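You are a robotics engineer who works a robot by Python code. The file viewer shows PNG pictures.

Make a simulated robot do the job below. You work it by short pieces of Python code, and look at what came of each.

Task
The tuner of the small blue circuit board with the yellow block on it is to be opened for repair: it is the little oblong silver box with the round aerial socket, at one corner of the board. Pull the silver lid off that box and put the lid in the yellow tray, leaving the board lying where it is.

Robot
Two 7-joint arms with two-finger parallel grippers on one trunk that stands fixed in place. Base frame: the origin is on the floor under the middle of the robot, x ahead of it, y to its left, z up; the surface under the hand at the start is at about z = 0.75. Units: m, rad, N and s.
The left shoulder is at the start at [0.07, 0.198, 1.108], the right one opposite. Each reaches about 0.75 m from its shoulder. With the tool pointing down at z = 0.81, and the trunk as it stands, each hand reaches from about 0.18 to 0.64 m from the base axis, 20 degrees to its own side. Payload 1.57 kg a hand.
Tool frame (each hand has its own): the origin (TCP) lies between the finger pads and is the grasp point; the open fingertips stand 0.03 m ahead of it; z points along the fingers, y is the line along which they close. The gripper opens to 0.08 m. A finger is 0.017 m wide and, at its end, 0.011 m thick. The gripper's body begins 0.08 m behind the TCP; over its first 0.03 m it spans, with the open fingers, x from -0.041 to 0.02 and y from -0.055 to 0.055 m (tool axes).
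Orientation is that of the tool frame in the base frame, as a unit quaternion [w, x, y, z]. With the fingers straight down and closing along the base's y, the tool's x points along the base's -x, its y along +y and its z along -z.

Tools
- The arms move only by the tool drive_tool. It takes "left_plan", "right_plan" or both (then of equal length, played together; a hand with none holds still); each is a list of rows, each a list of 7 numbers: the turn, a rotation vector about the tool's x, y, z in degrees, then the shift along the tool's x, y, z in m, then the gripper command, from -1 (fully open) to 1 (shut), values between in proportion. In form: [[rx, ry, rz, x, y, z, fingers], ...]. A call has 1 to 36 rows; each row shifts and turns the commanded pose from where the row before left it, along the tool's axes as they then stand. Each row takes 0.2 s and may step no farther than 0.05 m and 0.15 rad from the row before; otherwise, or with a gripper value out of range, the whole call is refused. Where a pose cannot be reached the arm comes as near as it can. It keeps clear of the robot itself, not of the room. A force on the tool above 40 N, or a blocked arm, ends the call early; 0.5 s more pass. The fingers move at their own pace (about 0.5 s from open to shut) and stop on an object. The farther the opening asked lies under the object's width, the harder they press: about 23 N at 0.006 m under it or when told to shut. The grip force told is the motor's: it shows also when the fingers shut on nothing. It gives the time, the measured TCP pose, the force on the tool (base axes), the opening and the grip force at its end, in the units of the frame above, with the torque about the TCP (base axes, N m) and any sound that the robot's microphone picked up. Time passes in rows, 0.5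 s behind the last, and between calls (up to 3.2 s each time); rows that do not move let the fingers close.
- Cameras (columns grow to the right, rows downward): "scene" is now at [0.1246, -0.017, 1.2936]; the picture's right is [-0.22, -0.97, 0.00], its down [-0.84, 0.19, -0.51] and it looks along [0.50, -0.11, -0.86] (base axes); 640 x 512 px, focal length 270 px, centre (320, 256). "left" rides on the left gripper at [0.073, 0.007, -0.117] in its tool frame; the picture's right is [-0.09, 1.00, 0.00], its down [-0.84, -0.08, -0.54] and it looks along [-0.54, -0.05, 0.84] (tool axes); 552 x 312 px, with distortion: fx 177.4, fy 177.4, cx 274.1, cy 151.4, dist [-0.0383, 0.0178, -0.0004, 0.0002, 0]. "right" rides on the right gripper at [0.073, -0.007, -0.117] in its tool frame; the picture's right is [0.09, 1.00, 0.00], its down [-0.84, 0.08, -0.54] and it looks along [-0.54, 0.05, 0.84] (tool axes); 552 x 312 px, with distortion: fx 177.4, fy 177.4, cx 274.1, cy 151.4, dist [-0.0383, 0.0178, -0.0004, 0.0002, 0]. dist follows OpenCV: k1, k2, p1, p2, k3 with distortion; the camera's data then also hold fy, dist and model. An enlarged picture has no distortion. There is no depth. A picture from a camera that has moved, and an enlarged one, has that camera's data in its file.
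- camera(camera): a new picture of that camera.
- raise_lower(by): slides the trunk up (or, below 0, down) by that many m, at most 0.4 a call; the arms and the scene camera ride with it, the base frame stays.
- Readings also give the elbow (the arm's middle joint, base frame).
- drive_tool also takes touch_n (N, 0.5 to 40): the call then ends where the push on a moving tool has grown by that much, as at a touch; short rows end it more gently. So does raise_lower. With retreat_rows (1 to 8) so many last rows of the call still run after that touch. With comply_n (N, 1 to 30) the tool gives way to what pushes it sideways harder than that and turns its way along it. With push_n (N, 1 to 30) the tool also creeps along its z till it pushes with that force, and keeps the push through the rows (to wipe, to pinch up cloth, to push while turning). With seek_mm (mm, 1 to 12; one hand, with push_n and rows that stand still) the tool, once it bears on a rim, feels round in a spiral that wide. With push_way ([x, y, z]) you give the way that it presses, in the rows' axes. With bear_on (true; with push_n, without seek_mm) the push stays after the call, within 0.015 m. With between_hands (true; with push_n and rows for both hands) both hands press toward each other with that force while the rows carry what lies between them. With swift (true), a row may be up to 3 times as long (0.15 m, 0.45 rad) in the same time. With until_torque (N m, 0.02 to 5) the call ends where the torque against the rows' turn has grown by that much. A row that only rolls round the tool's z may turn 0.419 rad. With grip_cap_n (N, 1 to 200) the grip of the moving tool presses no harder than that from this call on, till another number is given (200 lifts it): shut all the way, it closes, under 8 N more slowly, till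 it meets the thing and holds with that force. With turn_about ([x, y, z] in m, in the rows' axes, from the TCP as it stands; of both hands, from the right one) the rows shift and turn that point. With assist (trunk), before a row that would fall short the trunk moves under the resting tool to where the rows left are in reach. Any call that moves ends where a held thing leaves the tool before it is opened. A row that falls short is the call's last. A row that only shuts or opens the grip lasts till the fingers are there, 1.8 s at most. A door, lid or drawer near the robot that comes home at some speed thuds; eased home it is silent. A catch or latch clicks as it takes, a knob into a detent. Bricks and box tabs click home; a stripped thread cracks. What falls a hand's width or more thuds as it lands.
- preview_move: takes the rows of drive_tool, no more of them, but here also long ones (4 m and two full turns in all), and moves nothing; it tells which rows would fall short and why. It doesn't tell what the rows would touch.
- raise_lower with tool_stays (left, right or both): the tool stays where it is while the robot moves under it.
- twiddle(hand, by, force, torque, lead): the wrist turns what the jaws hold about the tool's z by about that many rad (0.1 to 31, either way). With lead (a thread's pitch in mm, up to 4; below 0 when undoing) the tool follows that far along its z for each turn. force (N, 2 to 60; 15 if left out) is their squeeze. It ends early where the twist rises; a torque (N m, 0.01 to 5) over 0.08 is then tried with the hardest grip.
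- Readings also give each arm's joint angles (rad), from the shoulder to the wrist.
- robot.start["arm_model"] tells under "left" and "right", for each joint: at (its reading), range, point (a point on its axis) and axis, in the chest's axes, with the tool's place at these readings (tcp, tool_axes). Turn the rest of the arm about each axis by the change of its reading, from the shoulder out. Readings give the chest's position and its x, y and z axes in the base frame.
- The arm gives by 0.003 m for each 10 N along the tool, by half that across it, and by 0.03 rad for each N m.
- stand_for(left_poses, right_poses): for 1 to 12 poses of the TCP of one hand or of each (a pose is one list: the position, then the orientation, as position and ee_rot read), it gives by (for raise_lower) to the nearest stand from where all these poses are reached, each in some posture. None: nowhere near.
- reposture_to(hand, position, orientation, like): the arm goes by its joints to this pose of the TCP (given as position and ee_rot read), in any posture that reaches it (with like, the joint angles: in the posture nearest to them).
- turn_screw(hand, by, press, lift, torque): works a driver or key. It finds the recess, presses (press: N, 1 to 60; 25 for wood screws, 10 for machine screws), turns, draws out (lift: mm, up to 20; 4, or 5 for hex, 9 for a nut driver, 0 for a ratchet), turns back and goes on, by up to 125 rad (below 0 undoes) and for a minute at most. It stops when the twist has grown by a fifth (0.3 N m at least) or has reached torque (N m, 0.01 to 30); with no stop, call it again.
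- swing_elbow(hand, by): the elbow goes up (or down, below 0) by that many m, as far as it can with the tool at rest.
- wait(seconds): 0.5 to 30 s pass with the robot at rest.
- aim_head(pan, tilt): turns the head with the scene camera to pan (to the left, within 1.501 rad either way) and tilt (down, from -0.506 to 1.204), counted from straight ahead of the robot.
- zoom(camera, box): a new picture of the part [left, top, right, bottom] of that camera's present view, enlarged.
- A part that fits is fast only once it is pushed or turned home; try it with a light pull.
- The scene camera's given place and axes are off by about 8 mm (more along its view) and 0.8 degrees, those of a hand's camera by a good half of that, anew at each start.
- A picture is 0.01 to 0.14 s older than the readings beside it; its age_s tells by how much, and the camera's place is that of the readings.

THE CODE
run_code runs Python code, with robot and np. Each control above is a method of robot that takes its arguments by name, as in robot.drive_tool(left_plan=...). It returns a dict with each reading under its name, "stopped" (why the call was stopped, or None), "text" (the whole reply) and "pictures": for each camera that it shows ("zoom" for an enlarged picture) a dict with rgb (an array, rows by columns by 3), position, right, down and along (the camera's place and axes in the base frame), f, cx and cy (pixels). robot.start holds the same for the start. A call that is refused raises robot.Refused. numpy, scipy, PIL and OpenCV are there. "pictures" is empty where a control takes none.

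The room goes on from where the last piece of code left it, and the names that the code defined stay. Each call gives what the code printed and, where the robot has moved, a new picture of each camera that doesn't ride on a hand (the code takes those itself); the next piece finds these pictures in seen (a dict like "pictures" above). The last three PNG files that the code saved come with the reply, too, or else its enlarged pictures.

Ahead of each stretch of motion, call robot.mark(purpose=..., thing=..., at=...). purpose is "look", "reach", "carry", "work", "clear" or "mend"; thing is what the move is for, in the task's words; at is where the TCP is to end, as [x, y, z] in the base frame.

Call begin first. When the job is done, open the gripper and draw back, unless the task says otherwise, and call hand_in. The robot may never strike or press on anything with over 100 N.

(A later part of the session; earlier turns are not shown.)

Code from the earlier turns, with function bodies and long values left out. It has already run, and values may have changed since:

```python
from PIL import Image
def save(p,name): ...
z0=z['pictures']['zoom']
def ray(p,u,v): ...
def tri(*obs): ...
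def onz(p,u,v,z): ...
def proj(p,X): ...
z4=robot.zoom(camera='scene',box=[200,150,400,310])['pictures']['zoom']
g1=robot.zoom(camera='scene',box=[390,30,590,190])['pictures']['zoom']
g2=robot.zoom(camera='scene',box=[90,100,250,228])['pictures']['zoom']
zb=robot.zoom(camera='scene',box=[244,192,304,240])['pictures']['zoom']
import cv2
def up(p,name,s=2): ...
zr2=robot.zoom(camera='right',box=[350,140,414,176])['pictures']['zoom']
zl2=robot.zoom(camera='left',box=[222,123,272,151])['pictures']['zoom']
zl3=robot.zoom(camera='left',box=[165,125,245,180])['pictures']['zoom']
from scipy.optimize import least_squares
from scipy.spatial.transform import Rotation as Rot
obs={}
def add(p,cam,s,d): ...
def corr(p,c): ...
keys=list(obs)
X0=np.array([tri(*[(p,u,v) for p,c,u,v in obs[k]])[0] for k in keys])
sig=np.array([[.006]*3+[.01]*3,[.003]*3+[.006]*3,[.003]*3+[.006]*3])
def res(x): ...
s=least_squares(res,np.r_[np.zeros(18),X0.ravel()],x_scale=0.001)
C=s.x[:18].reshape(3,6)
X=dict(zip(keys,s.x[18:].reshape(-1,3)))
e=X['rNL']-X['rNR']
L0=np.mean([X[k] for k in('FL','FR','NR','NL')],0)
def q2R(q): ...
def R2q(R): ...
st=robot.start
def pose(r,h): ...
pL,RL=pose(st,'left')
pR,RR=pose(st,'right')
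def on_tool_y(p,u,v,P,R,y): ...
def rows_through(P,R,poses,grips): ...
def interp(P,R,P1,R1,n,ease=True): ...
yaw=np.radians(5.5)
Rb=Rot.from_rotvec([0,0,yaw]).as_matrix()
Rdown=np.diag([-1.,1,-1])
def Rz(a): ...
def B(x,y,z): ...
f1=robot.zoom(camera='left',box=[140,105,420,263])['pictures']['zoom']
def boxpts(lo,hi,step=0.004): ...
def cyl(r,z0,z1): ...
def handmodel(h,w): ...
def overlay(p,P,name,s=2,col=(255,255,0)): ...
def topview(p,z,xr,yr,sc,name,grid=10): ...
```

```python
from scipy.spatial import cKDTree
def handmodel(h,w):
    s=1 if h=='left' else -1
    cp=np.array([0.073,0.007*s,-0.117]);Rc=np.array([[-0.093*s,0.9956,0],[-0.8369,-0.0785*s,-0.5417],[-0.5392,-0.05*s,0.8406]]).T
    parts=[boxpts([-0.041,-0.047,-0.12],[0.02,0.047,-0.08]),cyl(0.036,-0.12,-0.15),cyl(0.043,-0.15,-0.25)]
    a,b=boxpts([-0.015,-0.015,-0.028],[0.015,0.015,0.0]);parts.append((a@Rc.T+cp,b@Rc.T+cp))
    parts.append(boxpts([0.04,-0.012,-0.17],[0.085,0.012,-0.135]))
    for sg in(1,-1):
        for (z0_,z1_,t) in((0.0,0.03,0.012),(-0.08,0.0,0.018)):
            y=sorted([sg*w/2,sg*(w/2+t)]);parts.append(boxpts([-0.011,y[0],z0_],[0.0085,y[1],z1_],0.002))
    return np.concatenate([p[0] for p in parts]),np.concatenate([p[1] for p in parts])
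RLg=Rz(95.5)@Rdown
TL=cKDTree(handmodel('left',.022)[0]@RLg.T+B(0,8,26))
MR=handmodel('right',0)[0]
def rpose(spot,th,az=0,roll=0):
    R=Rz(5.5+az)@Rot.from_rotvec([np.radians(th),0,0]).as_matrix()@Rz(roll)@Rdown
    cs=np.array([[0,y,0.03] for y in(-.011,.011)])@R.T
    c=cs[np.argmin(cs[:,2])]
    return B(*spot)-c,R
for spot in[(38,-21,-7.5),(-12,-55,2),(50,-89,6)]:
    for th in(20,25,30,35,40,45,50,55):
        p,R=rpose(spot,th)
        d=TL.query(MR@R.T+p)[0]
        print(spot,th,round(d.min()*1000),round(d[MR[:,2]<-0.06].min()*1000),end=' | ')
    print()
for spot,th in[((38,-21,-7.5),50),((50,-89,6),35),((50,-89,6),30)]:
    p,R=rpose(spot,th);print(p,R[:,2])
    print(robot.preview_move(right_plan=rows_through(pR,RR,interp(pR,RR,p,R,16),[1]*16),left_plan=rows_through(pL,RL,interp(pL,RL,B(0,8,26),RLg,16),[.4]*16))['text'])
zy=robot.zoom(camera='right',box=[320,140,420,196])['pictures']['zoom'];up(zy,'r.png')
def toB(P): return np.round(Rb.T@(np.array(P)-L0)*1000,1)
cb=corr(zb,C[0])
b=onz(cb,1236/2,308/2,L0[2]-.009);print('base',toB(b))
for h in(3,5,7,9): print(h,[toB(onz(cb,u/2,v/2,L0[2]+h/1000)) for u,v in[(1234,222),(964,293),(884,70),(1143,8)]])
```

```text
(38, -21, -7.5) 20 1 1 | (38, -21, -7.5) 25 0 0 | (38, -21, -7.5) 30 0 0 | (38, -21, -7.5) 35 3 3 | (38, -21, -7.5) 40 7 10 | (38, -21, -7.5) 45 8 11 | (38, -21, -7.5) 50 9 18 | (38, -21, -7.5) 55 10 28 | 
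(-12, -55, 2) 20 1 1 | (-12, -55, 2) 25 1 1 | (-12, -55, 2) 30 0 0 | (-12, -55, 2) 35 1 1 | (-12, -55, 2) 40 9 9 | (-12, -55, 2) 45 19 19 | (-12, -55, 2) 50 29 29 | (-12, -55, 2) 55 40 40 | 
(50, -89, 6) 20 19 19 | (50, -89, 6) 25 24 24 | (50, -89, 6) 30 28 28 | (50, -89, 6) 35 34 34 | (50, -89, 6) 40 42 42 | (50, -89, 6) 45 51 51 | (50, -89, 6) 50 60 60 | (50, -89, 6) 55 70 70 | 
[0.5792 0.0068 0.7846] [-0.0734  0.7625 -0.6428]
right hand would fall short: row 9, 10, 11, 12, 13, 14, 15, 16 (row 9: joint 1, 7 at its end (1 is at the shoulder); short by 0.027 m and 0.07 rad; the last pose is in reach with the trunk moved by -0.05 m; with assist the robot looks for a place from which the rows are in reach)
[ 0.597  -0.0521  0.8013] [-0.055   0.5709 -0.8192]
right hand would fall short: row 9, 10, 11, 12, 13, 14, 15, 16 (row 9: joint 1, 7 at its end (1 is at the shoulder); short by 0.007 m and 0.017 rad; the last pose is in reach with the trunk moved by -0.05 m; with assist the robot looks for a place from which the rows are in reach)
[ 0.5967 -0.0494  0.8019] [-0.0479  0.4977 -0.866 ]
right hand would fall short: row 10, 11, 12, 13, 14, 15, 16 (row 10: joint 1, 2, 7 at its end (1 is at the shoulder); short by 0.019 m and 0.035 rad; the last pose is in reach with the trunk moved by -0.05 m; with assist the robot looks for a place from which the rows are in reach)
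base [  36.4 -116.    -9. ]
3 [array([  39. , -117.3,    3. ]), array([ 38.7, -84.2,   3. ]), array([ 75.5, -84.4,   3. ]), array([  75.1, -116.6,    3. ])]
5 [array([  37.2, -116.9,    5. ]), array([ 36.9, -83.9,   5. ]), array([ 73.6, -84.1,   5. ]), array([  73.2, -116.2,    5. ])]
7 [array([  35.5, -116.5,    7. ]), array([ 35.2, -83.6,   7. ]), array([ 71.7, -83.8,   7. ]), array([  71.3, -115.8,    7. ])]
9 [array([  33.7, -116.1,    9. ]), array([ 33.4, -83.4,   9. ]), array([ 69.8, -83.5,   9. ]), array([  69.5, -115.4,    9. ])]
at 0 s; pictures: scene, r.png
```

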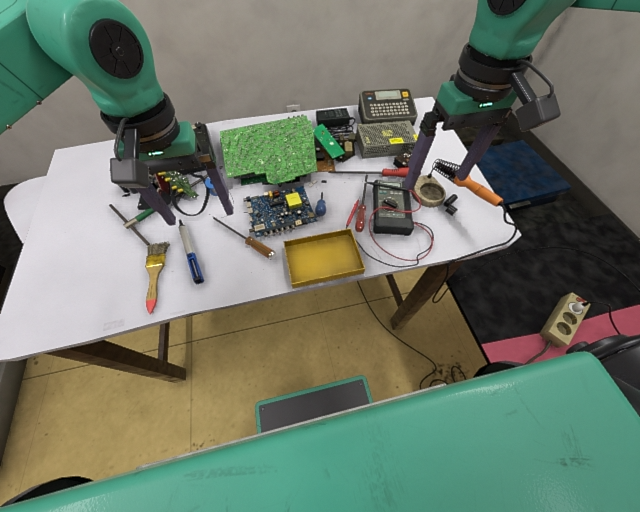

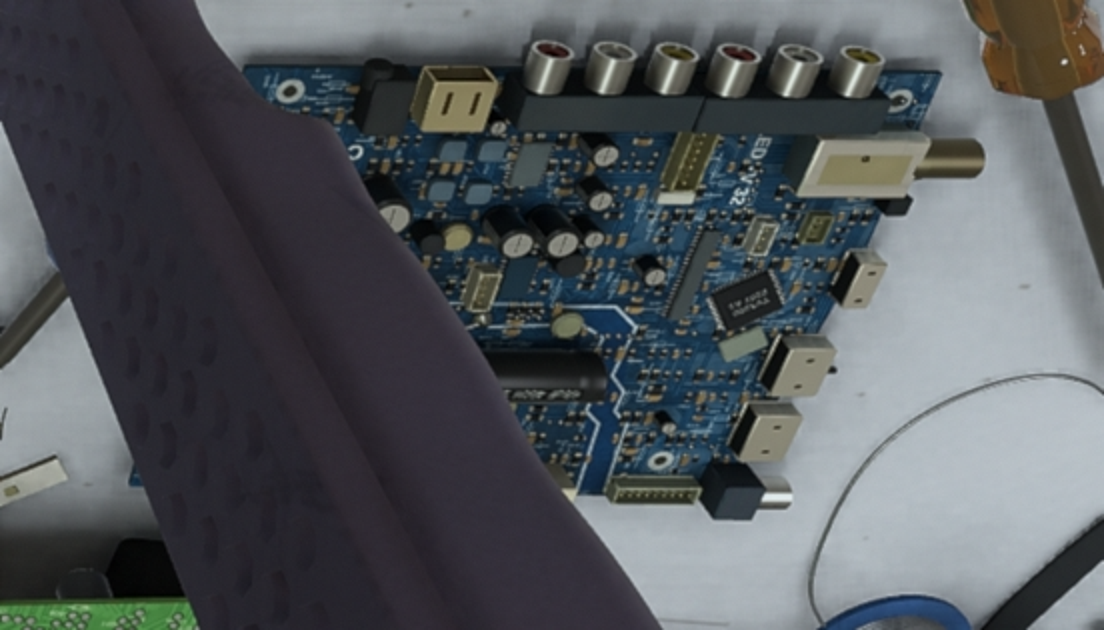

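```python
for th,az,roll in[(30,-15,0),(30,-25,0),(35,-15,0),(35,-25,0),(35,-35,0),(35,-30,15),(30,-10,-15),(35,-10,-15),(40,-20,0),(40,-30,0)]:
    p,R=rpose((50,-92,6),th,az,roll)
    d=TL.query(MR@R.T+p)[0]
    ps=interp(pR,RR,p+[0,0,.015],R,14)+[(p,R)]
    print(th,az,roll,round(d.min()*1000),robot.preview_move(right_plan=rows_through(pR,RR,ps,[1]*15))['text'][:170])
```

```text
30 -15 0 24 right hand would fall short: row 9, 10, 11, 12, 13, 14, 15 (row 9: joint 1, 2 at its end (1 is at the shoulder); short by 0.004 m and 0.0 rad; another posture of the arm 
30 -25 0 20 right hand would fall short: row 10, 11, 12, 13, 14, 15 (row 10: joint 1, 2 at its end (1 is at the shoulder); short by 0.021 m and 0.035 rad; another posture of the arm 
35 -15 0 29 right hand would fall short: row 10, 11, 12, 13, 14, 15 (row 10: joint 1, 2, 7 at its end (1 is at the shoulder); short by 0.025 m and 0.052 rad; another posture of the a
35 -25 0 23 right hand would fall short: row 10, 11, 12, 13, 14, 15 (row 10: joint 1, 2 at its end (1 is at the shoulder); short by 0.011 m and 0.017 rad; another posture of the arm 
35 -35 0 17 right hand would fall short: row 11, 12, 13, 14, 15 (row 11: joint 1, 2 at its end (1 is at the shoulder); short by 0.026 m and 0.052 rad; another posture of the arm reac
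35 -30 15 17 right hand would fall short: row 11, 12, 13, 14, 15 (row 11: joint 1, 2 at its end (1 is at the shoulder); short by 0.028 m and 0.052 rad; another posture of the arm reac
30 -10 -15 27 right hand would fall short: row 9, 10, 11, 12, 13, 14, 15 (row 9: joint 1, 2 at its end (1 is at the shoulder); short by 0.015 m and 0.017 rad; another posture of the ar
35 -10 -15 39 right hand would fall short: row 9, 10, 11, 12, 13, 14, 15 (row 9: joint 1, 2 at its end (1 is at the shoulder); short by 0.01 m and 0.017 rad; another posture of the arm
40 -20 0 34 right hand would fall short: row 10, 11, 12, 13, 14, 15 (row 10: joint 1, 2, 7 at its end (1 is at the shoulder); short by 0.016 m and 0.035 rad; another posture of the a
40 -30 0 28 right hand would fall short: row 11, 12, 13, 14, 15 (row 11: joint 1, 2 at its end (1 is at the shoulder); short by 0.022 m and 0.052 rad; another posture of the arm reac
at 0 s; pictures: scene
```

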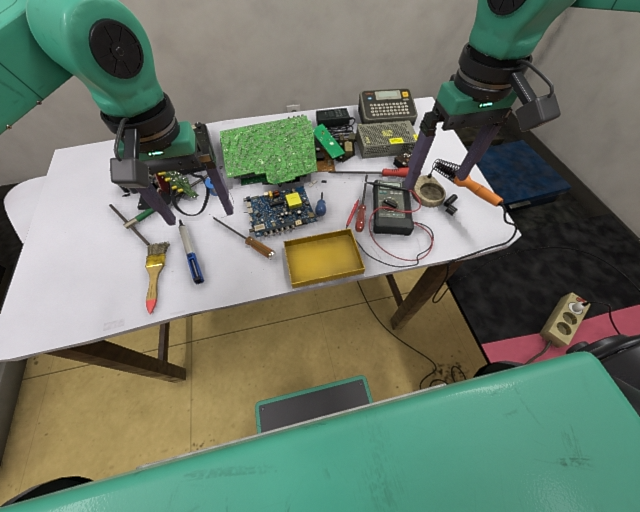

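```python
for dz in(0.06,0.09,0.12):
  for th,az,roll in[(30,0,0),(30,-15,0),(35,-10,-15),(35,-20,0),(25,0,-15)]:
    p,R=rpose((50,-92,6),th,az,roll);p=p+[0,0,dz]
    ps=interp(pR,RR,p+[0,0,.015],R,14)+[(p-[0,0,.01],R)]
    print(dz,th,az,roll,robot.preview_move(right_plan=rows_through(pR,RR,ps,[1]*15))['text'][:200])
  ps=interp(pL,RL,B(0,8,26)+[0,0,dz],RLg,18)
  print('left',robot.preview_move(left_plan=rows_through(pL,RL,ps,[-1]*18))['text'])
AM=st['arm_model'];ch=np.array(st['chest position']);chR=np.array(st['chest axes']).T
def fk(h,q):
    m=AM[h];R=np.eye(3);t=np.zeros(3);J=[]
    for a,p,ax,qq in zip(m['at'],m['point'],m['axis'],q):
        p=np.array(p);J.append(R@p+t);r=Rot.from_rotvec(np.array(ax)*(qq-a)).as_matrix()
        t=R@(p-r@p)+t;R=R@r
    return chR@(R@np.array(m['tcp'])+t)+ch,chR@R@np.array(m['tool_axes']).T,np.array(J)@chR.T+ch
def ik(h,p,R,q0):
    rg=np.array(AM[h]['range'])
    def f(q):
        a,b,_=fk(h,q);return np.r_[(a-p)*10,Rot.from_matrix(b.T@R).as_rotvec(),0.01*((q-rg.mean(1))/(rg[:,1]-rg[:,0])*2)**5]
    s=least_squares(f,np.clip(q0,rg[:,0]+.01,rg[:,1]-.01),bounds=(rg[:,0],rg[:,1]));return s.x,np.linalg.norm(s.fun[:6])
for dz in(0,0.06,0.09,0.12):
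    p,R=rpose((50,-92,6),35,-10,-15)
    print(dz,ik('right',p+[0,0,dz],R,AM['right']['at']),ik('left',B(0,8,26)+[0,0,dz],RLg,AM['left']['at']))
```

```text
0.06 30 0 0 right hand would fall short: row 9, 10, 11, 12, 13, 14, 15 (row 9: joint 1, 2, 7 at its end (1 is at the shoulder); short by 0.007 m and 0.017 rad; another posture of the arm reaches the last pose; wi
0.06 30 -15 0 right hand would fall short: row 10, 11, 12, 13, 14, 15 (row 10: joint 1, 2 at its end (1 is at the shoulder); short by 0.014 m and 0.017 rad; another posture of the arm reaches the last pose; with as
0.06 35 -10 -15 right hand would fall short: row 10, 11, 12, 13, 14, 15 (row 10: joint 1, 2 at its end (1 is at the shoulder); short by 0.019 m and 0.035 rad; another posture of the arm reaches the last pose; with as
0.06 35 -20 0 right hand would fall short: row 11, 12, 13, 14, 15 (row 11: joint 1, 2 at its end (1 is at the shoulder); short by 0.021 m and 0.035 rad; another posture of the arm reaches the last pose; with assist
0.06 25 0 -15 right hand would fall short: row 9, 10, 11, 12, 13, 14, 15 (row 9: joint 1, 2 at its end (1 is at the shoulder); short by 0.017 m and 0.017 rad; another posture of the arm reaches the last pose; with 
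left every row is in reach
0.09 30 0 0 right hand would fall short: row 10, 11, 12, 13, 14, 15 (row 10: joint 1, 2, 7 at its end (1 is at the shoulder); short by 0.027 m and 0.035 rad; another posture of the arm reaches the last pose; with
0.09 30 -15 0 right hand would fall short: row 10, 11, 12, 13, 14, 15 (row 10: joint 1, 2 at its end (1 is at the shoulder); short by 0.007 m and 0.017 rad; another posture of the arm reaches the last pose; with as
0.09 35 -10 -15 right hand would fall short: row 10, 11, 12, 13, 14, 15 (row 10: joint 1, 2 at its end (1 is at the shoulder); short by 0.012 m and 0.017 rad; another posture of the arm reaches the last pose; with as
0.09 35 -20 0 right hand would fall short: row 11, 12, 13, 14, 15 (row 11: joint 1, 2 at its end (1 is at the shoulder); short by 0.011 m and 0.017 rad; another posture of the arm reaches the last pose; with assist
0.09 25 0 -15 right hand would fall short: row 9, 10, 11, 12, 13, 14, 15 (row 9: joint 1, 2 at its end (1 is at the shoulder); short by 0.013 m and 0.017 rad; another posture of the arm reaches the last pose; with 
left every row is in reach
0.12 30 0 0 right hand would fall short: row 10, 11, 12, 13, 14, 15 (row 10: joint 1, 2 at its end (1 is at the shoulder); short by 0.023 m and 0.035 rad; another posture of the arm reaches the last pose; with as
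0.12 30 -15 0 right hand would fall short: row 11, 12, 13, 14, 15 (row 11: joint 1, 2 at its end (1 is at the shoulder); short by 0.024 m and 0.035 rad; another posture of the arm reaches the last pose; with assist
0.12 35 -10 -15 right hand would fall short: row 10, 11, 12, 13, 14, 15 (row 10: joint 1, 2 at its end (1 is at the shoulder); short by 0.007 m and 0.017 rad; another posture of the arm reaches the last pose; with as
0.12 35 -20 0 right hand would fall short: row 11, 12, 13, 14, 15 (row 11: joint 1, 2 at its end (1 is at the shoulder); short by 0.004 m and 0.0 rad; another posture of the arm reaches the last pose; with assist t
0.12 25 0 -15 right hand would fall short: row 9, 10, 11, 12, 13, 14 (row 9: joint 1, 2 at its end (1 is at the shoulder); short by 0.01 m and 0.017 rad; another posture of the arm reaches the last pose; with assis
left every row is in reach
0 (array([-1.1519,  2.5656,  0.4581,  1.6089, -0.0368,  0.1807, -3.002 ]), np.float64(0.7569857304955449)) (array([ 1.385 ,  0.1975, -1.6406,  0.7412, -1.6169,  1.3651, -0.9198]), np.float64(1.2365870338374422e-05))
0.06 (array([-1.1519,  2.5656,  0.5311,  1.499 , -0.0381,  0.3536, -3.002 ]), np.float64(0.47997370317321103)) (array([ 1.5366,  0.2386, -1.7102,  0.8335, -1.4959,  1.4394, -0.8824]), np.float64(1.6086210371012932e-05))
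0.09 (array([-1.1519,  2.5656,  0.5717,  1.4283, -0.0432,  0.4707, -3.002 ]), np.float64(0.385453777942058)) (array([ 1.6141,  0.2457, -1.7467,  0.8533, -1.4299,  1.4743, -0.8776]), np.float64(1.96359438878065e-05))
0.12 (array([-1.1519,  2.5656,  0.6418,  1.3403, -0.1507,  0.6042, -2.894 ]), np.float64(0.3202065891737914)) (array([ 1.6908,  0.2447, -1.7835,  0.8573, -1.3625,  1.5098, -0.881 ]), np.float64(2.4477380564584135e-05))
at 0 s; pictures: scene
```

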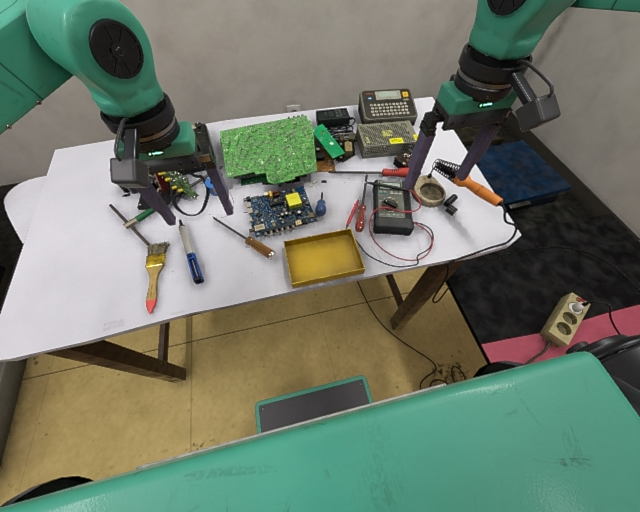

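```python
rng=np.random.default_rng(0)
qR0=np.array(AM['right']['at']);rg=np.array(AM['right']['range'])
for dz in(0,0.06):
 for th,az,roll in[(35,-10,-15),(35,-25,0),(35,-25,-20),(40,-30,0),(35,-20,-40)]:
    p,R=rpose((50,-92,6),th,az,roll)
    d=TL.query(MR@R.T+p)[0]
    print(dz,th,az,roll,'clear',round(d.min()*1000),robot.stand_for(right_poses=[[*map(float,p+[0,0,dz-0.01]),*map(float,R2q(R))]])['text'])
    p=p+[0,0,dz]
    for q0 in([1.4,0.3,1.6,0.8,1.6,1.0,2.0],[1.4,0.3,1.6,0.8,-1.5,-1.0,-1.0],[1.4,0.3,1.6,0.8,-1.5,1.0,-2.0],[1.4,0.3,1.6,0.8,1.5,-1.0,1.0],[1.4,0.3,-1.6,0.8,-1.5,1.0,-2.0]):
        q,e=ik('right',p,R,np.array(q0))
        if e<1e-2:
            path=np.array([fk('right',qR0+(q-qR0)*t)[0] for t in np.linspace(0,1,21)])
            print('   ',q,'elbow',fk('right',q)[2][3],'mid',path[10],'minz',path[:,2].min().round(3))
```

```text
0 35 -10 -15 clear 39 by: None
    [ 1.5127 -0.3191  2.2416  0.8153  1.6987  1.309   2.8567] elbow [ 0.3124 -0.1409  1.0766] mid [-0.0496 -0.6045  1.2764] minz 0.671
    [ 1.1932  0.2719 -1.1648  0.8185  1.6485 -1.226   0.7137] elbow [ 0.3038 -0.2411  1.0269] mid [ 0.6162 -0.5457  1.0475] minz 0.777
    [ 1.153   0.0737 -0.2888  0.1967 -2.2133  1.3468 -2.9633] elbow [ 0.3088 -0.2091  1.031 ] mid [ 0.4988 -0.4911  0.8983] minz 0.784
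    [ 1.1932  0.2719 -1.1649  0.8185  1.6485 -1.226   0.7137] elbow [ 0.3038 -0.2411  1.0269] mid [ 0.6162 -0.5457  1.0475] minz 0.777
    [ 1.2992  0.1721 -1.9131  0.256  -0.6035  1.1937 -2.9694] elbow [ 0.3086 -0.2156  1.0317] mid [ 0.4555 -0.3464  0.8015] minz 0.738
0 35 -25 0 clear 23 by: -0.1
    [ 1.6756 -0.4014  2.4614  0.7334 -1.6419 -1.0812 -0.0862] elbow [ 0.3075 -0.1171  1.1112] mid [ 0.0614 -0.801   1.2932] minz 0.687
    [ 1.071   0.3858 -1.0902  0.7341 -1.5239  1.0891 -2.7061] elbow [ 0.2871 -0.2698  1.0038] mid [ 0.4789 -0.386   0.8636] minz 0.786
    [ 1.0735  0.4561 -1.1634  1.2264  1.4496 -1.0623  0.9261] elbow [ 0.2819 -0.2857  1.0053] mid [ 0.6143 -0.4513  1.0759] minz 0.801
    [ 1.071   0.3859 -1.0903  0.7341 -1.5239  1.0891 -2.7061] elbow [ 0.2871 -0.2698  1.0038] mid [ 0.4789 -0.386   0.8636] minz 0.786
0 35 -25 -20 clear 17 by: -0.1
    [ 1.7363 -0.4002  2.5439  1.1962  1.6705  1.0575  2.9257] elbow [ 0.3065 -0.1156  1.1242] mid [-0.1246 -0.568   1.2446] minz 0.669
    [ 1.6454 -0.4014  2.3973  0.698  -1.5973 -1.1025  0.2779] elbow [ 0.3079 -0.1183  1.1053] mid [ 0.0794 -0.8047  1.293 ] minz 0.689
    [ 1.0989  0.3814 -1.1502  0.7001 -1.4618  1.0742 -2.3798] elbow [ 0.2898 -0.268   1.0084] mid [ 0.4798 -0.3853  0.8612] minz 0.785
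    [ 1.0788  0.4435 -1.1585  1.1964  1.456  -1.0668  1.2554] elbow [ 0.2835 -0.2828  1.006 ] mid [ 0.6148 -0.4581  1.0753] minz 0.8
    [ 1.0989  0.3814 -1.1502  0.7001 -1.4618  1.0742 -2.3798] elbow [ 0.2898 -0.268   1.0084] mid [ 0.4798 -0.3853  0.8612] minz 0.785
0 40 -30 0 clear 28 by: -0.1
    [ 1.7219 -0.4014  2.5083  0.8683 -1.5161 -1.0367 -0.1859] elbow [ 0.3068 -0.1161  1.1214] mid [ 0.0308 -0.7797  1.3092] minz 0.686
    [ 0.9724  0.4574 -1.015   0.8688 -1.5329  0.9963 -2.6359] elbow [ 0.2718 -0.2877  0.9879] mid [ 0.48   -0.382   0.8715] minz 0.79
    [ 0.9601  0.5151 -1.0712  1.343   1.3735 -0.9826  1.011 ] elbow [ 0.2653 -0.3004  0.9873] mid [ 0.6073 -0.4245  1.0844] minz 0.8
    [ 0.9724  0.4574 -1.015   0.8688 -1.5328  0.9963 -2.6359] elbow [ 0.2718 -0.2877  0.9879] mid [ 0.48   -0.382   0.8715] minz 0.79
0 35 -20 -40 clear 3 by: -0.1
    [ 1.5359 -0.3662  2.1781  0.5347 -1.4566 -1.2086  0.6356] elbow [ 0.3105 -0.1304  1.0837] mid [ 0.1367 -0.8208  1.284 ] minz 0.69
    [ 1.1569  0.3199 -1.2454  0.5408 -1.3226  1.1159 -2.2054] elbow [ 0.298  -0.2521  1.0174] mid [ 0.4798 -0.3874  0.8528] minz 0.778
    [ 1.1154  0.3867 -1.1508  1.0618  1.5313 -1.1192  1.4343] elbow [ 0.2911 -0.2693  1.0122] mid [ 0.6166 -0.4914  1.0695] minz 0.794
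    [ 1.1569  0.3199 -1.2454  0.5408 -1.3226  1.1159 -2.2054] elbow [ 0.298  -0.2521  1.0174] mid [ 0.4798 -0.3874  0.8528] minz 0.778
0.06 35 -10 -15 clear 39 by: -0.1
    [ 1.7344 -0.3554  2.3727  0.9925  1.5626  1.3454  2.849 ] elbow [ 0.3107 -0.1298  1.1275] mid [-0.0858 -0.5688  1.2582] minz 0.714
    [ 1.6081 -0.3388  2.0838  0.4454 -1.4238 -1.4139  0.179 ] elbow [ 0.3137 -0.1384  1.1034] mid [ 0.1383 -0.8351  1.2719] minz 0.727
    [ 1.277   0.2676 -1.179   0.4497 -1.3601  1.3379 -2.7622] elbow [ 0.3099 -0.2399  1.0464] mid [ 0.4802 -0.3873  0.8752] minz 0.822
    [ 1.2981  0.3693 -1.2183  0.9901  1.7211 -1.2758  0.8446] elbow [ 0.3057 -0.2644  1.0519] mid [ 0.62   -0.5211  1.086 ] minz 0.842
    [ 1.277   0.2676 -1.179   0.4497 -1.3601  1.3379 -2.7622] elbow [ 0.3099 -0.2399  1.0464] mid [ 0.4802 -0.3873  0.8752] minz 0.822
0.06 35 -25 0 clear 23 by: -0.1
    [ 1.1784  0.4535 -1.1298  0.8574 -1.4951  1.1681 -2.5831] elbow [ 0.2919 -0.2854  1.0288] mid [ 0.4774 -0.3706  0.8897] minz 0.838
    [ 1.2093  0.5263 -1.2158  1.337   1.5334 -1.1197  1.0226] elbow [ 0.2874 -0.3015  1.036 ] mid [ 0.6139 -0.4376  1.1106] minz 0.861
    [ 1.1784  0.4535 -1.1298  0.8574 -1.4951  1.1681 -2.5831] elbow [ 0.2919 -0.2854  1.0288] mid [ 0.4774 -0.3706  0.8897] minz 0.838
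0.06 35 -25 -20 clear 17 by: -0.1
    [ 1.8567 -0.4014  2.5656  0.8246 -1.7522 -1.135   0.3045] elbow [ 0.3026 -0.1149  1.1521] mid [ 0.0109 -0.7922  1.2881] minz 0.718
    [ 1.218   0.4558 -1.2154  0.8289 -1.4158  1.1417 -2.2558] elbow [ 0.2943 -0.2852  1.0356] mid [ 0.4785 -0.3685  0.8873] minz 0.837
    [ 1.2126  0.5153 -1.212   1.3099  1.5386 -1.1241  1.3539] elbow [ 0.2887 -0.299   1.0364] mid [ 0.6146 -0.4437  1.1098] minz 0.861
    [ 1.218   0.4558 -1.2154  0.8289 -1.4158  1.1417 -2.2558] elbow [ 0.2943 -0.2852  1.0356] mid [ 0.4785 -0.3685  0.8873] minz 0.837
0.06 40 -30 0 clear 28 by: -0.1
    [ 1.0835  0.528  -1.0573  0.9909 -1.5111  1.0711 -2.5022] elbow [ 0.2775 -0.3035  1.0133] mid [ 0.478  -0.3668  0.8963] minz 0.843
    [ 1.0962  0.5917 -1.1262  1.4572  1.4496 -1.0376  1.1184] elbow [ 0.272  -0.3171  1.0174] mid [ 0.6057 -0.4091  1.1183] minz 0.86
    [ 1.0835  0.528  -1.0573  0.9909 -1.5111  1.0711 -2.5022] elbow [ 0.2775 -0.3035  1.0133] mid [ 0.478  -0.3668  0.8963] minz 0.843
0.06 35 -20 -40 clear 3 by: -0.1
    [ 1.7456 -0.4014  2.353   0.6891 -1.6076 -1.2573  0.6348] elbow [ 0.3072 -0.1191  1.13  ] mid [ 0.0694 -0.8102  1.2875] minz 0.727
    [ 1.2659  0.406  -1.2964  0.6976 -1.2976  1.1788 -2.0684] elbow [ 0.301  -0.2727  1.043 ] mid [ 0.479  -0.3704  0.8814] minz 0.831
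    [ 1.2391  0.4653 -1.2056  1.1903  1.6094 -1.1737  1.5428] elbow [ 0.295  -0.2875  1.0408] mid [ 0.6174 -0.4739  1.1041] minz 0.856
    [ 1.2659  0.406  -1.2964  0.6976 -1.2976  1.1788 -2.0684] elbow [ 0.301  -0.2727  1.043 ] mid [ 0.479  -0.3704  0.8814] minz 0.831
at 0 s; pictures: scene
```

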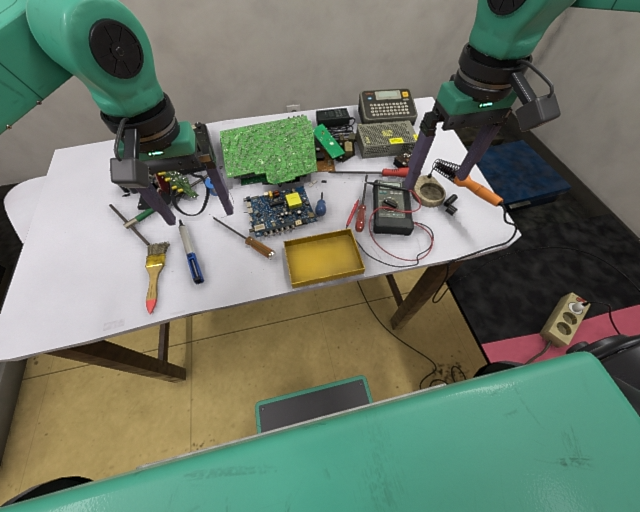

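```python
za=robot.zoom(camera='scene',box=[400,130,520,226])['pictures']['zoom'];save(za,'a.png')
zc=robot.zoom(camera='right',box=[120,75,260,185])['pictures']['zoom'];save(zc,'r.png')
pH,RH=rpose((50,-92,6),40,-25,0)
print(pH,TL.query(MR@RH.T+pH)[0].min(),ik('right',pH,RH,np.array([1.07,.39,-1.09,.73,-1.52,1.09,-2.7])))
hov=pH+np.array([-0.025,-0.04,0.11])
qh,e=ik('right',hov,RH,np.array([1.07,.39,-1.09,.73,-1.52,1.09,-2.7]));print(qh,e)
MO=handmodel('right',.08)[0]
for t in np.linspace(0,1,11):
    a,b,J=fk('right',qR0+(qh-qR0)*t);print(round(t,1),a,b[:,2],(MO@b.T+a)[:,2].min().round(3),J[3])
c4=corr(z4,C[0])
for h in(.77,.775,.78):print(h,[onz(c4,u,v,h) for u,v in[(268,293),(482,251),(528,378),(294,429)]])
print(onz(c4,296,443,.75),onz(c4,526,394,.75))
```

```text
[ 0.5928 -0.0572  0.8004] 0.031108167061525853 (array([ 0.9823,  0.4016, -0.9583,  0.7636, -1.533 ,  1.0775, -2.7777]), np.float64(0.00015848654939620938))
[ 1.097   0.6766 -0.9698  1.1355 -1.46    1.24   -2.5454] 5.9866086613010254e-05
0.0 [ 0.4043 -0.2715  0.9951] [ 0.0015 -0.     -1.    ] 0.965 [ 0.1475 -0.3961  1.2426]
0.1 [ 0.416  -0.3166  1.0007] [ 0.0985  0.0805 -0.9919] 0.965 [ 0.1209 -0.4186  1.2183]
0.2 [ 0.4234 -0.3512  0.9944] [ 0.1818  0.1617 -0.97  ] 0.953 [ 0.1025 -0.4351  1.1865]
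0.3 [ 0.4314 -0.3714  0.9777] [ 0.248   0.2445 -0.9374] 0.932 [ 0.0941 -0.4451  1.1503]
0.4 [ 0.4439 -0.3746  0.9547] [ 0.2946  0.3281 -0.8975] 0.905 [ 0.0965 -0.4484  1.113 ]
0.5 [ 0.4621 -0.3599  0.9304] [ 0.3201  0.4099 -0.8541] 0.877 [ 0.1096 -0.4449  1.0781]
0.6 [ 0.4853 -0.3282  0.9098] [ 0.3241  0.4853 -0.8121] 0.855 [ 0.1321 -0.4347  1.0488]
0.7 [ 0.5108 -0.2819  0.8967] [ 0.3086  0.5485 -0.7771] 0.84 [ 0.1617 -0.4182  1.0276]
0.8 [ 0.535  -0.225   0.8929] [ 0.2788  0.5933 -0.7552] 0.836 [ 0.1956 -0.396   1.0165]
0.9 [ 0.5546 -0.1618  0.8981] [ 0.2434  0.6138 -0.751 ] 0.841 [ 0.2304 -0.3687  1.0162]
1.0 [ 0.5678 -0.0972  0.9104] [ 0.2146  0.6059 -0.7661] 0.854 [ 0.2629 -0.3371  1.0265]
0.77 [array([ 0.4798, -0.0097,  0.77  ]), array([ 0.4803, -0.1689,  0.77  ]), array([ 0.3719, -0.169 ,  0.77  ]), array([ 0.3709, -0.009 ,  0.77  ])]
0.775 [array([ 0.4763, -0.0097,  0.775 ]), array([ 0.4769, -0.1674,  0.775 ]), array([ 0.3695, -0.1675,  0.775 ]), array([ 0.3686, -0.009 ,  0.775 ])]
0.78 [array([ 0.4729, -0.0098,  0.78  ]), array([ 0.4735, -0.1658,  0.78  ]), array([ 0.3672, -0.166 ,  0.78  ]), array([ 0.3662, -0.0091,  0.78  ])]
[ 0.3699 -0.0083  0.75  ] [ 0.3697 -0.1699  0.75  ]
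at 0 s; pictures: a.png, r.png
```

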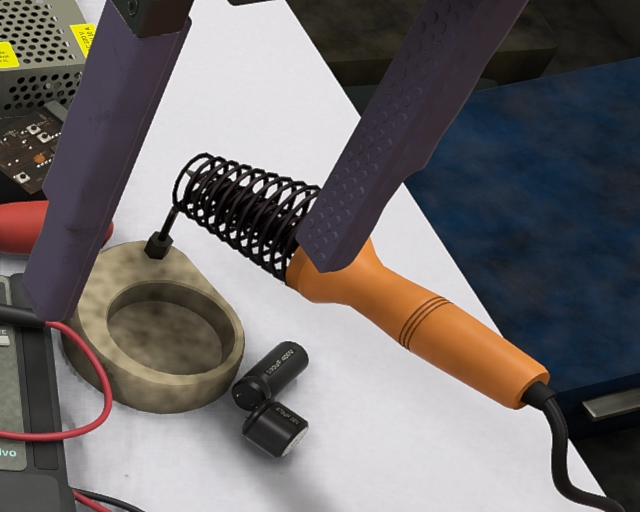

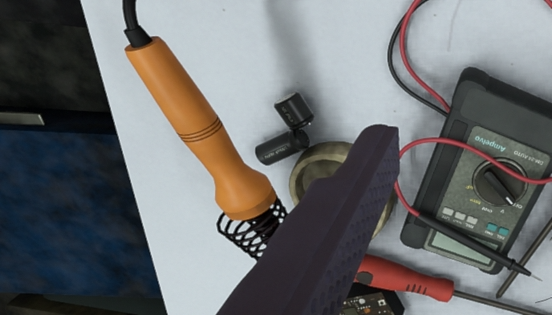

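```python
ca,cc=corr(za,C[0]),corr(zc,C[2])
e1=tri((ca,535,393),(cc,138,42));e2=tri((ca,424,324),(cc,198,130));print(e1,e2)
a,b=e1[0],e2[0];u=(b-a)/np.linalg.norm(b-a)
iron=np.array([a+u*s for s in np.linspace(-.04,.19,50)]);TI=cKDTree(iron)
for hv in([.568,-.097,.91],[.57,-.09,.96],[.57,-.09,1.0],[.55,-.10,1.0],[.52,-.12,1.0],[.56,-.09,1.03]):
  for fr in(1,.5):
    Rm=RR@Rot.from_rotvec(Rot.from_matrix(RR.T@RH).as_rotvec()*fr).as_matrix()
    qh,e=ik('right',np.array(hv),Rm,np.array([1.07,.39,-1.09,.73,-1.52,1.09,-2.7]))
    dm=[];zm=[];ym=[]
    for t in np.linspace(0,1,31):
        p_,R_,J=fk('right',qR0+(qh-qR0)*t);W=MO@R_.T+p_;dm.append(TI.query(W)[0].min()-.015);zm.append(W[:,2].min());ym.append(p_[1])
    print(hv,fr,qh,round(e,4),'iron',round(min(dm),3),'minz',round(min(zm),3),'ymin',round(min(ym),3))
```

```text
(array([ 0.4169, -0.4696,  0.8487]), [np.float64(1.5), np.float64(1.5)]) (array([ 0.4684, -0.4566,  0.8388]), [np.float64(1.5), np.float64(1.5)])
[0.568, -0.097, 0.91] 1 [ 1.0964  0.6755 -0.9697  1.1342 -1.4606  1.2394 -2.5462] 0.0001 iron 0.061 minz 0.835 ymin -0.376
[0.568, -0.097, 0.91] 0.5 [ 1.4718  0.5351 -1.4335  0.939  -1.4088  1.3803 -2.6043] 0.0001 iron 0.049 minz 0.819 ymin -0.387
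[0.57, -0.09, 0.96] 1 [ 1.2487  0.6794 -1.0533  1.1339 -1.3938  1.2846 -2.4764] 0.0 iron 0.077 minz 0.87 ymin -0.372
[0.57, -0.09, 0.96] 0.5 [ 1.6042  0.5021 -1.4991  0.8999 -1.3237  1.445  -2.5847] 0.0001 iron 0.062 minz 0.847 ymin -0.384
[0.57, -0.09, 1.0] 1 [ 1.3769  0.6848 -1.1278  1.1166 -1.3236  1.3234 -2.4424] 0.0 iron 0.088 minz 0.894 ymin -0.37
[0.57, -0.09, 1.0] 0.5 [ 1.7103  0.4783 -1.5588  0.8539 -1.2461  1.4998 -2.5878] 0.0001 iron 0.07 minz 0.867 ymin -0.383
[0.55, -0.1, 1.0] 1 [ 1.346   0.7778 -1.1138  1.2481 -1.3123  1.3152 -2.4044] 0.0 iron 0.097 minz 0.902 ymin -0.361
[0.55, -0.1, 1.0] 0.5 [ 1.7193  0.5888 -1.5657  1.0248 -1.2423  1.4834 -2.5291] 0.0001 iron 0.082 minz 0.88 ymin -0.373
[0.52, -0.12, 1.0] 1 [ 1.2839  0.9173 -1.0663  1.419  -1.2929  1.3148 -2.3741] 0.0 iron 0.108 minz 0.912 ymin -0.349
[0.52, -0.12, 1.0] 0.5 [ 1.7332  0.7468 -1.5723  1.239  -1.2382  1.4714 -2.4737] 0.0 iron 0.094 minz 0.896 ymin -0.362
[0.56, -0.09, 1.03] 1 [ 1.4713  0.7187 -1.1933  1.1583 -1.2606  1.3407 -2.3952] 0.0 iron 0.101 minz 0.914 ymin -0.365
[0.56, -0.09, 1.03] 0.5 [ 1.7955  0.4958 -1.6107  0.8889 -1.1825  1.5306 -2.5586] 0.0001 iron 0.082 minz 0.885 ymin -0.377
at 0 s; pictures: none, as the robot has not moved
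```

```python
fl=lambda v:[float(a) for a in v]
hv=np.array([.56,-.095,.965])
qh,e=ik('right',hv,RH,np.array([1.2,.7,-1.05,1.13,-1.4,1.28,-2.5]))
robot.mark(purpose='reach',thing='blue circuit board (hold it down by the yellow block)',at=fl(pH))
r=robot.reposture_to(hand='right',position=fl(hv),orientation=fl(R2q(RH)),like=fl(qh))
print(r['text'])
c=robot.camera(camera='right')['pictures']['right'];up(c,'r.png')
```

```text
time: 3.7
left_position: [0.4456, 0.1099, 0.9676]
left_ee_rot: [0.0, 0.002, 1.0, 0.0]
left_wrist_force: [-0.2, 0.2, 0.5]
left_torque: [0.01, -0.05, -0.02]
left_width: 0.0797
left_grip_force: 0.1
left_joint angles: [1.614, 0.703, -1.4, 1.539, -1.545, 1.77, -2.3]
left_elbow: [0.2764, 0.3369, 1.1207]
right_position: [0.5603, -0.0956, 0.9637]
right_ee_rot: [0.058, 0.158, 0.926, 0.338]
right_wrist_force: [-0.2, 0.2, 0.7]
right_torque: [-0.04, 0.03, 0.02]
right_width: 0.0801
right_grip_force: 0.0
right_joint angles: [1.223, 0.73, -1.019, 1.222, -1.401, 1.297, -2.442]
right_elbow: [0.264, -0.3469, 1.0548]
trunk travel left (down, up): [-0.681, 0.259]
chest position: [0.0038, -0.0002, 1.1086]
chest axes: [[1.0, 0.0, -0.0032], [0.0, 1.0, 0.0003], [0.0032, -0.0003, 1.0]]
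head pan, tilt: [-0.225, 1.031]
at 4 s; pictures: scene, r.png
```

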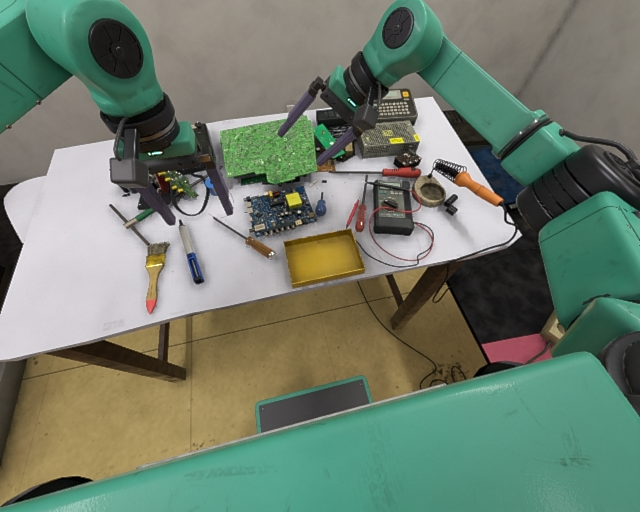

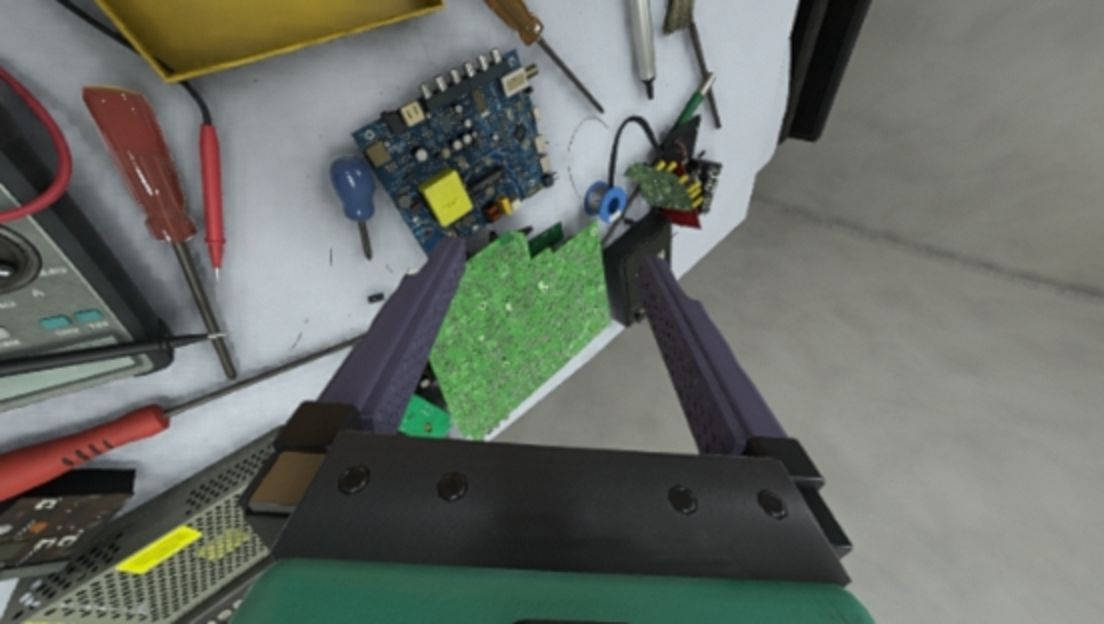

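```python
r1=r
zr4=robot.zoom(camera='right',box=[165,18,295,120])['pictures']['zoom'];up(zr4,'r.png')
print({k:np.round(proj(zr4,X[k])*2) for k in('hole','mNR','mNL','mFL','chip','cb')})
pl,Rl=pose(r,'left');pr,Rr=pose(r,'right')
n=15
PL=interp(pl,Rl,B(0,8,26+25),RLg,n);PR=interp(pr,Rr,pH+[0,0,.015],RH,n)
gl=np.clip(np.linspace(-1,1,n),-1,.4);gr=np.clip(np.linspace(-.8,3,n),-1,1)
for (a,b),(c_,d),g,h in zip(PL,PR,gl,gr):
    print(round(cKDTree(handmodel('left',(1-g)*.04)[0]@b.T+a).query(handmodel('right',(1-h)*.04)[0]@d.T+c_)[0].min(),3),end=' ')
lp,rp=rows_through(pl,Rl,PL,gl),rows_through(pr,Rr,PR,gr)
print(robot.preview_move(left_plan=lp,right_plan=rp)['text'])
print(robot.preview_move(left_plan=rows_through(pl,Rl,PL+[(B(0,8,22),RLg)],list(gl)+[.4]),right_plan=rows_through(pr,Rr,PR+[(pH-[0,0,.012],RH)],list(gr)+[1]))['text'])
```

```text
{'hole': array([703., 143.]), 'mNR': array([262., 312.]), 'mNL': array([698.,  90.]), 'mFL': array([762., 461.]), 'chip': array([722., 311.]), 'cb': array([426., 375.])}
0.14 0.135 0.13 0.126 0.123 0.12 0.115 0.11 0.098 0.084 0.076 0.066 0.052 0.042 0.036 every row is in reach
every row is in reach
at 4 s; pictures: scene, r.png
```

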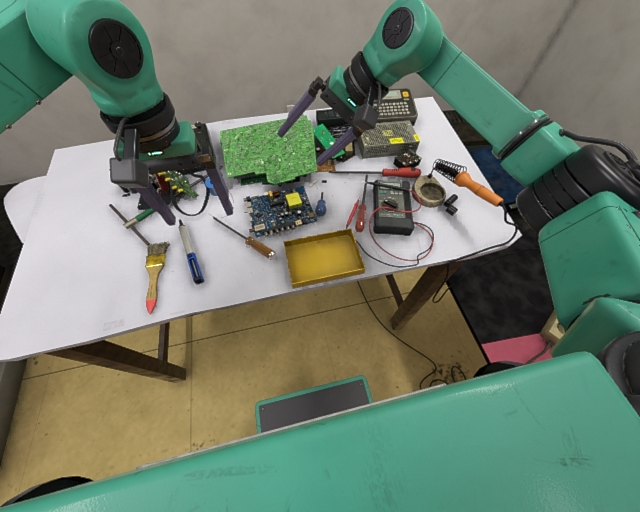

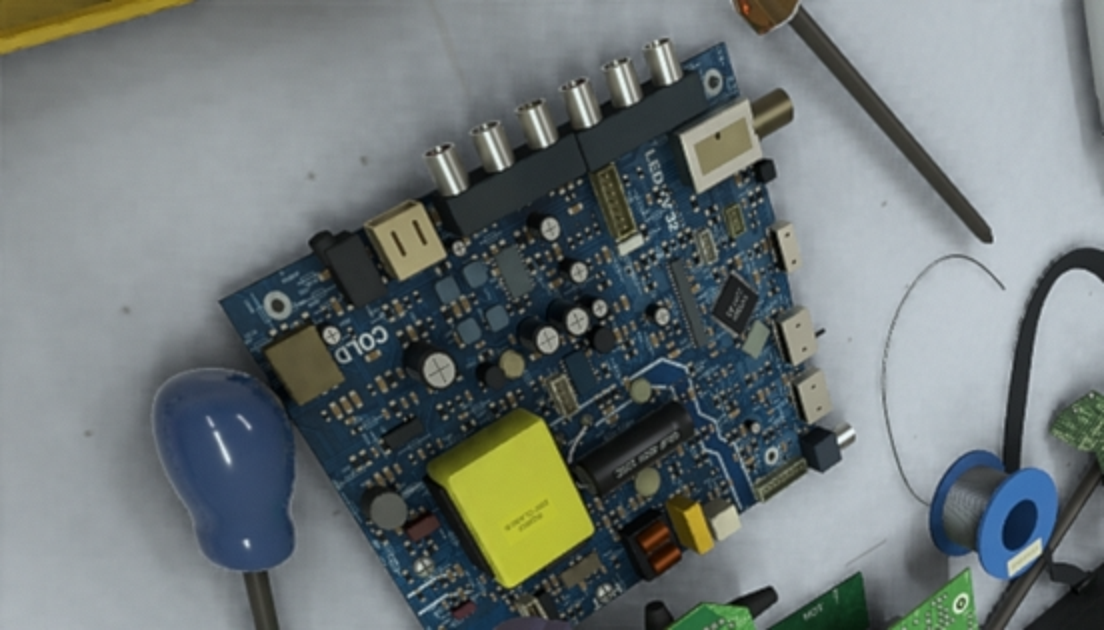

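```python
robot.mark(purpose='reach',thing='silver lid of the tuner (other hand to the board)',at=fl(B(0,8,26)))
r=robot.drive_tool(left_plan=lp,right_plan=rp);r2=r
print(r['text'])
zl5=robot.zoom(camera='left',box=[190,50,350,150])['pictures']['zoom'];up(zl5,'l.png')
zr5=robot.zoom(camera='right',box=[170,0,400,160])['pictures']['zoom'];up(zr5,'r.png')
zs5=robot.zoom(camera='scene',box=[225,170,325,250])['pictures']['zoom'];up(zs5,'a.png')
```

```text
time: 7.9
left_position: [0.5375, 0.0468, 0.814]
left_ee_rot: [-0.002, 0.741, -0.672, -0.001]
left_wrist_force: [0.3, -0.3, -1.0]
left_torque: [-0.03, 0.04, 0.01]
left_width: 0.0239
left_grip_force: 0.1
left_joint angles: [1.377, 0.241, -1.492, 0.831, -1.737, 1.464, -0.881]
left_elbow: [0.3163, 0.2273, 1.0632]
right_position: [0.5916, -0.0583, 0.8168]
right_ee_rot: [0.057, 0.16, 0.926, 0.337]
right_wrist_force: [0.3, -0.2, 0.1]
right_torque: [0.0, 0.01, -0.04]
right_width: 0.0
right_grip_force: 17.5
right_joint angles: [1.038, 0.473, -1.082, 0.855, -1.435, 1.054, -2.716]
right_elbow: [0.2777, -0.2878, 1.0012]
left joints allow a turn about the tool's z of: [2.094, -3.84]
right joints allow a turn about the tool's z of: [5.76, -0.175]
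trunk travel left (down, up): [-0.681, 0.259]
chest position: [0.0042, -0.0003, 1.1086]
chest axes: [[1.0, 0.0, -0.0035], [0.0, 1.0, 0.0003], [0.0035, -0.0003, 1.0]]
head pan, tilt: [-0.225, 1.031]
at 8 s; pictures: scene, l.png, r.png, a.png
```

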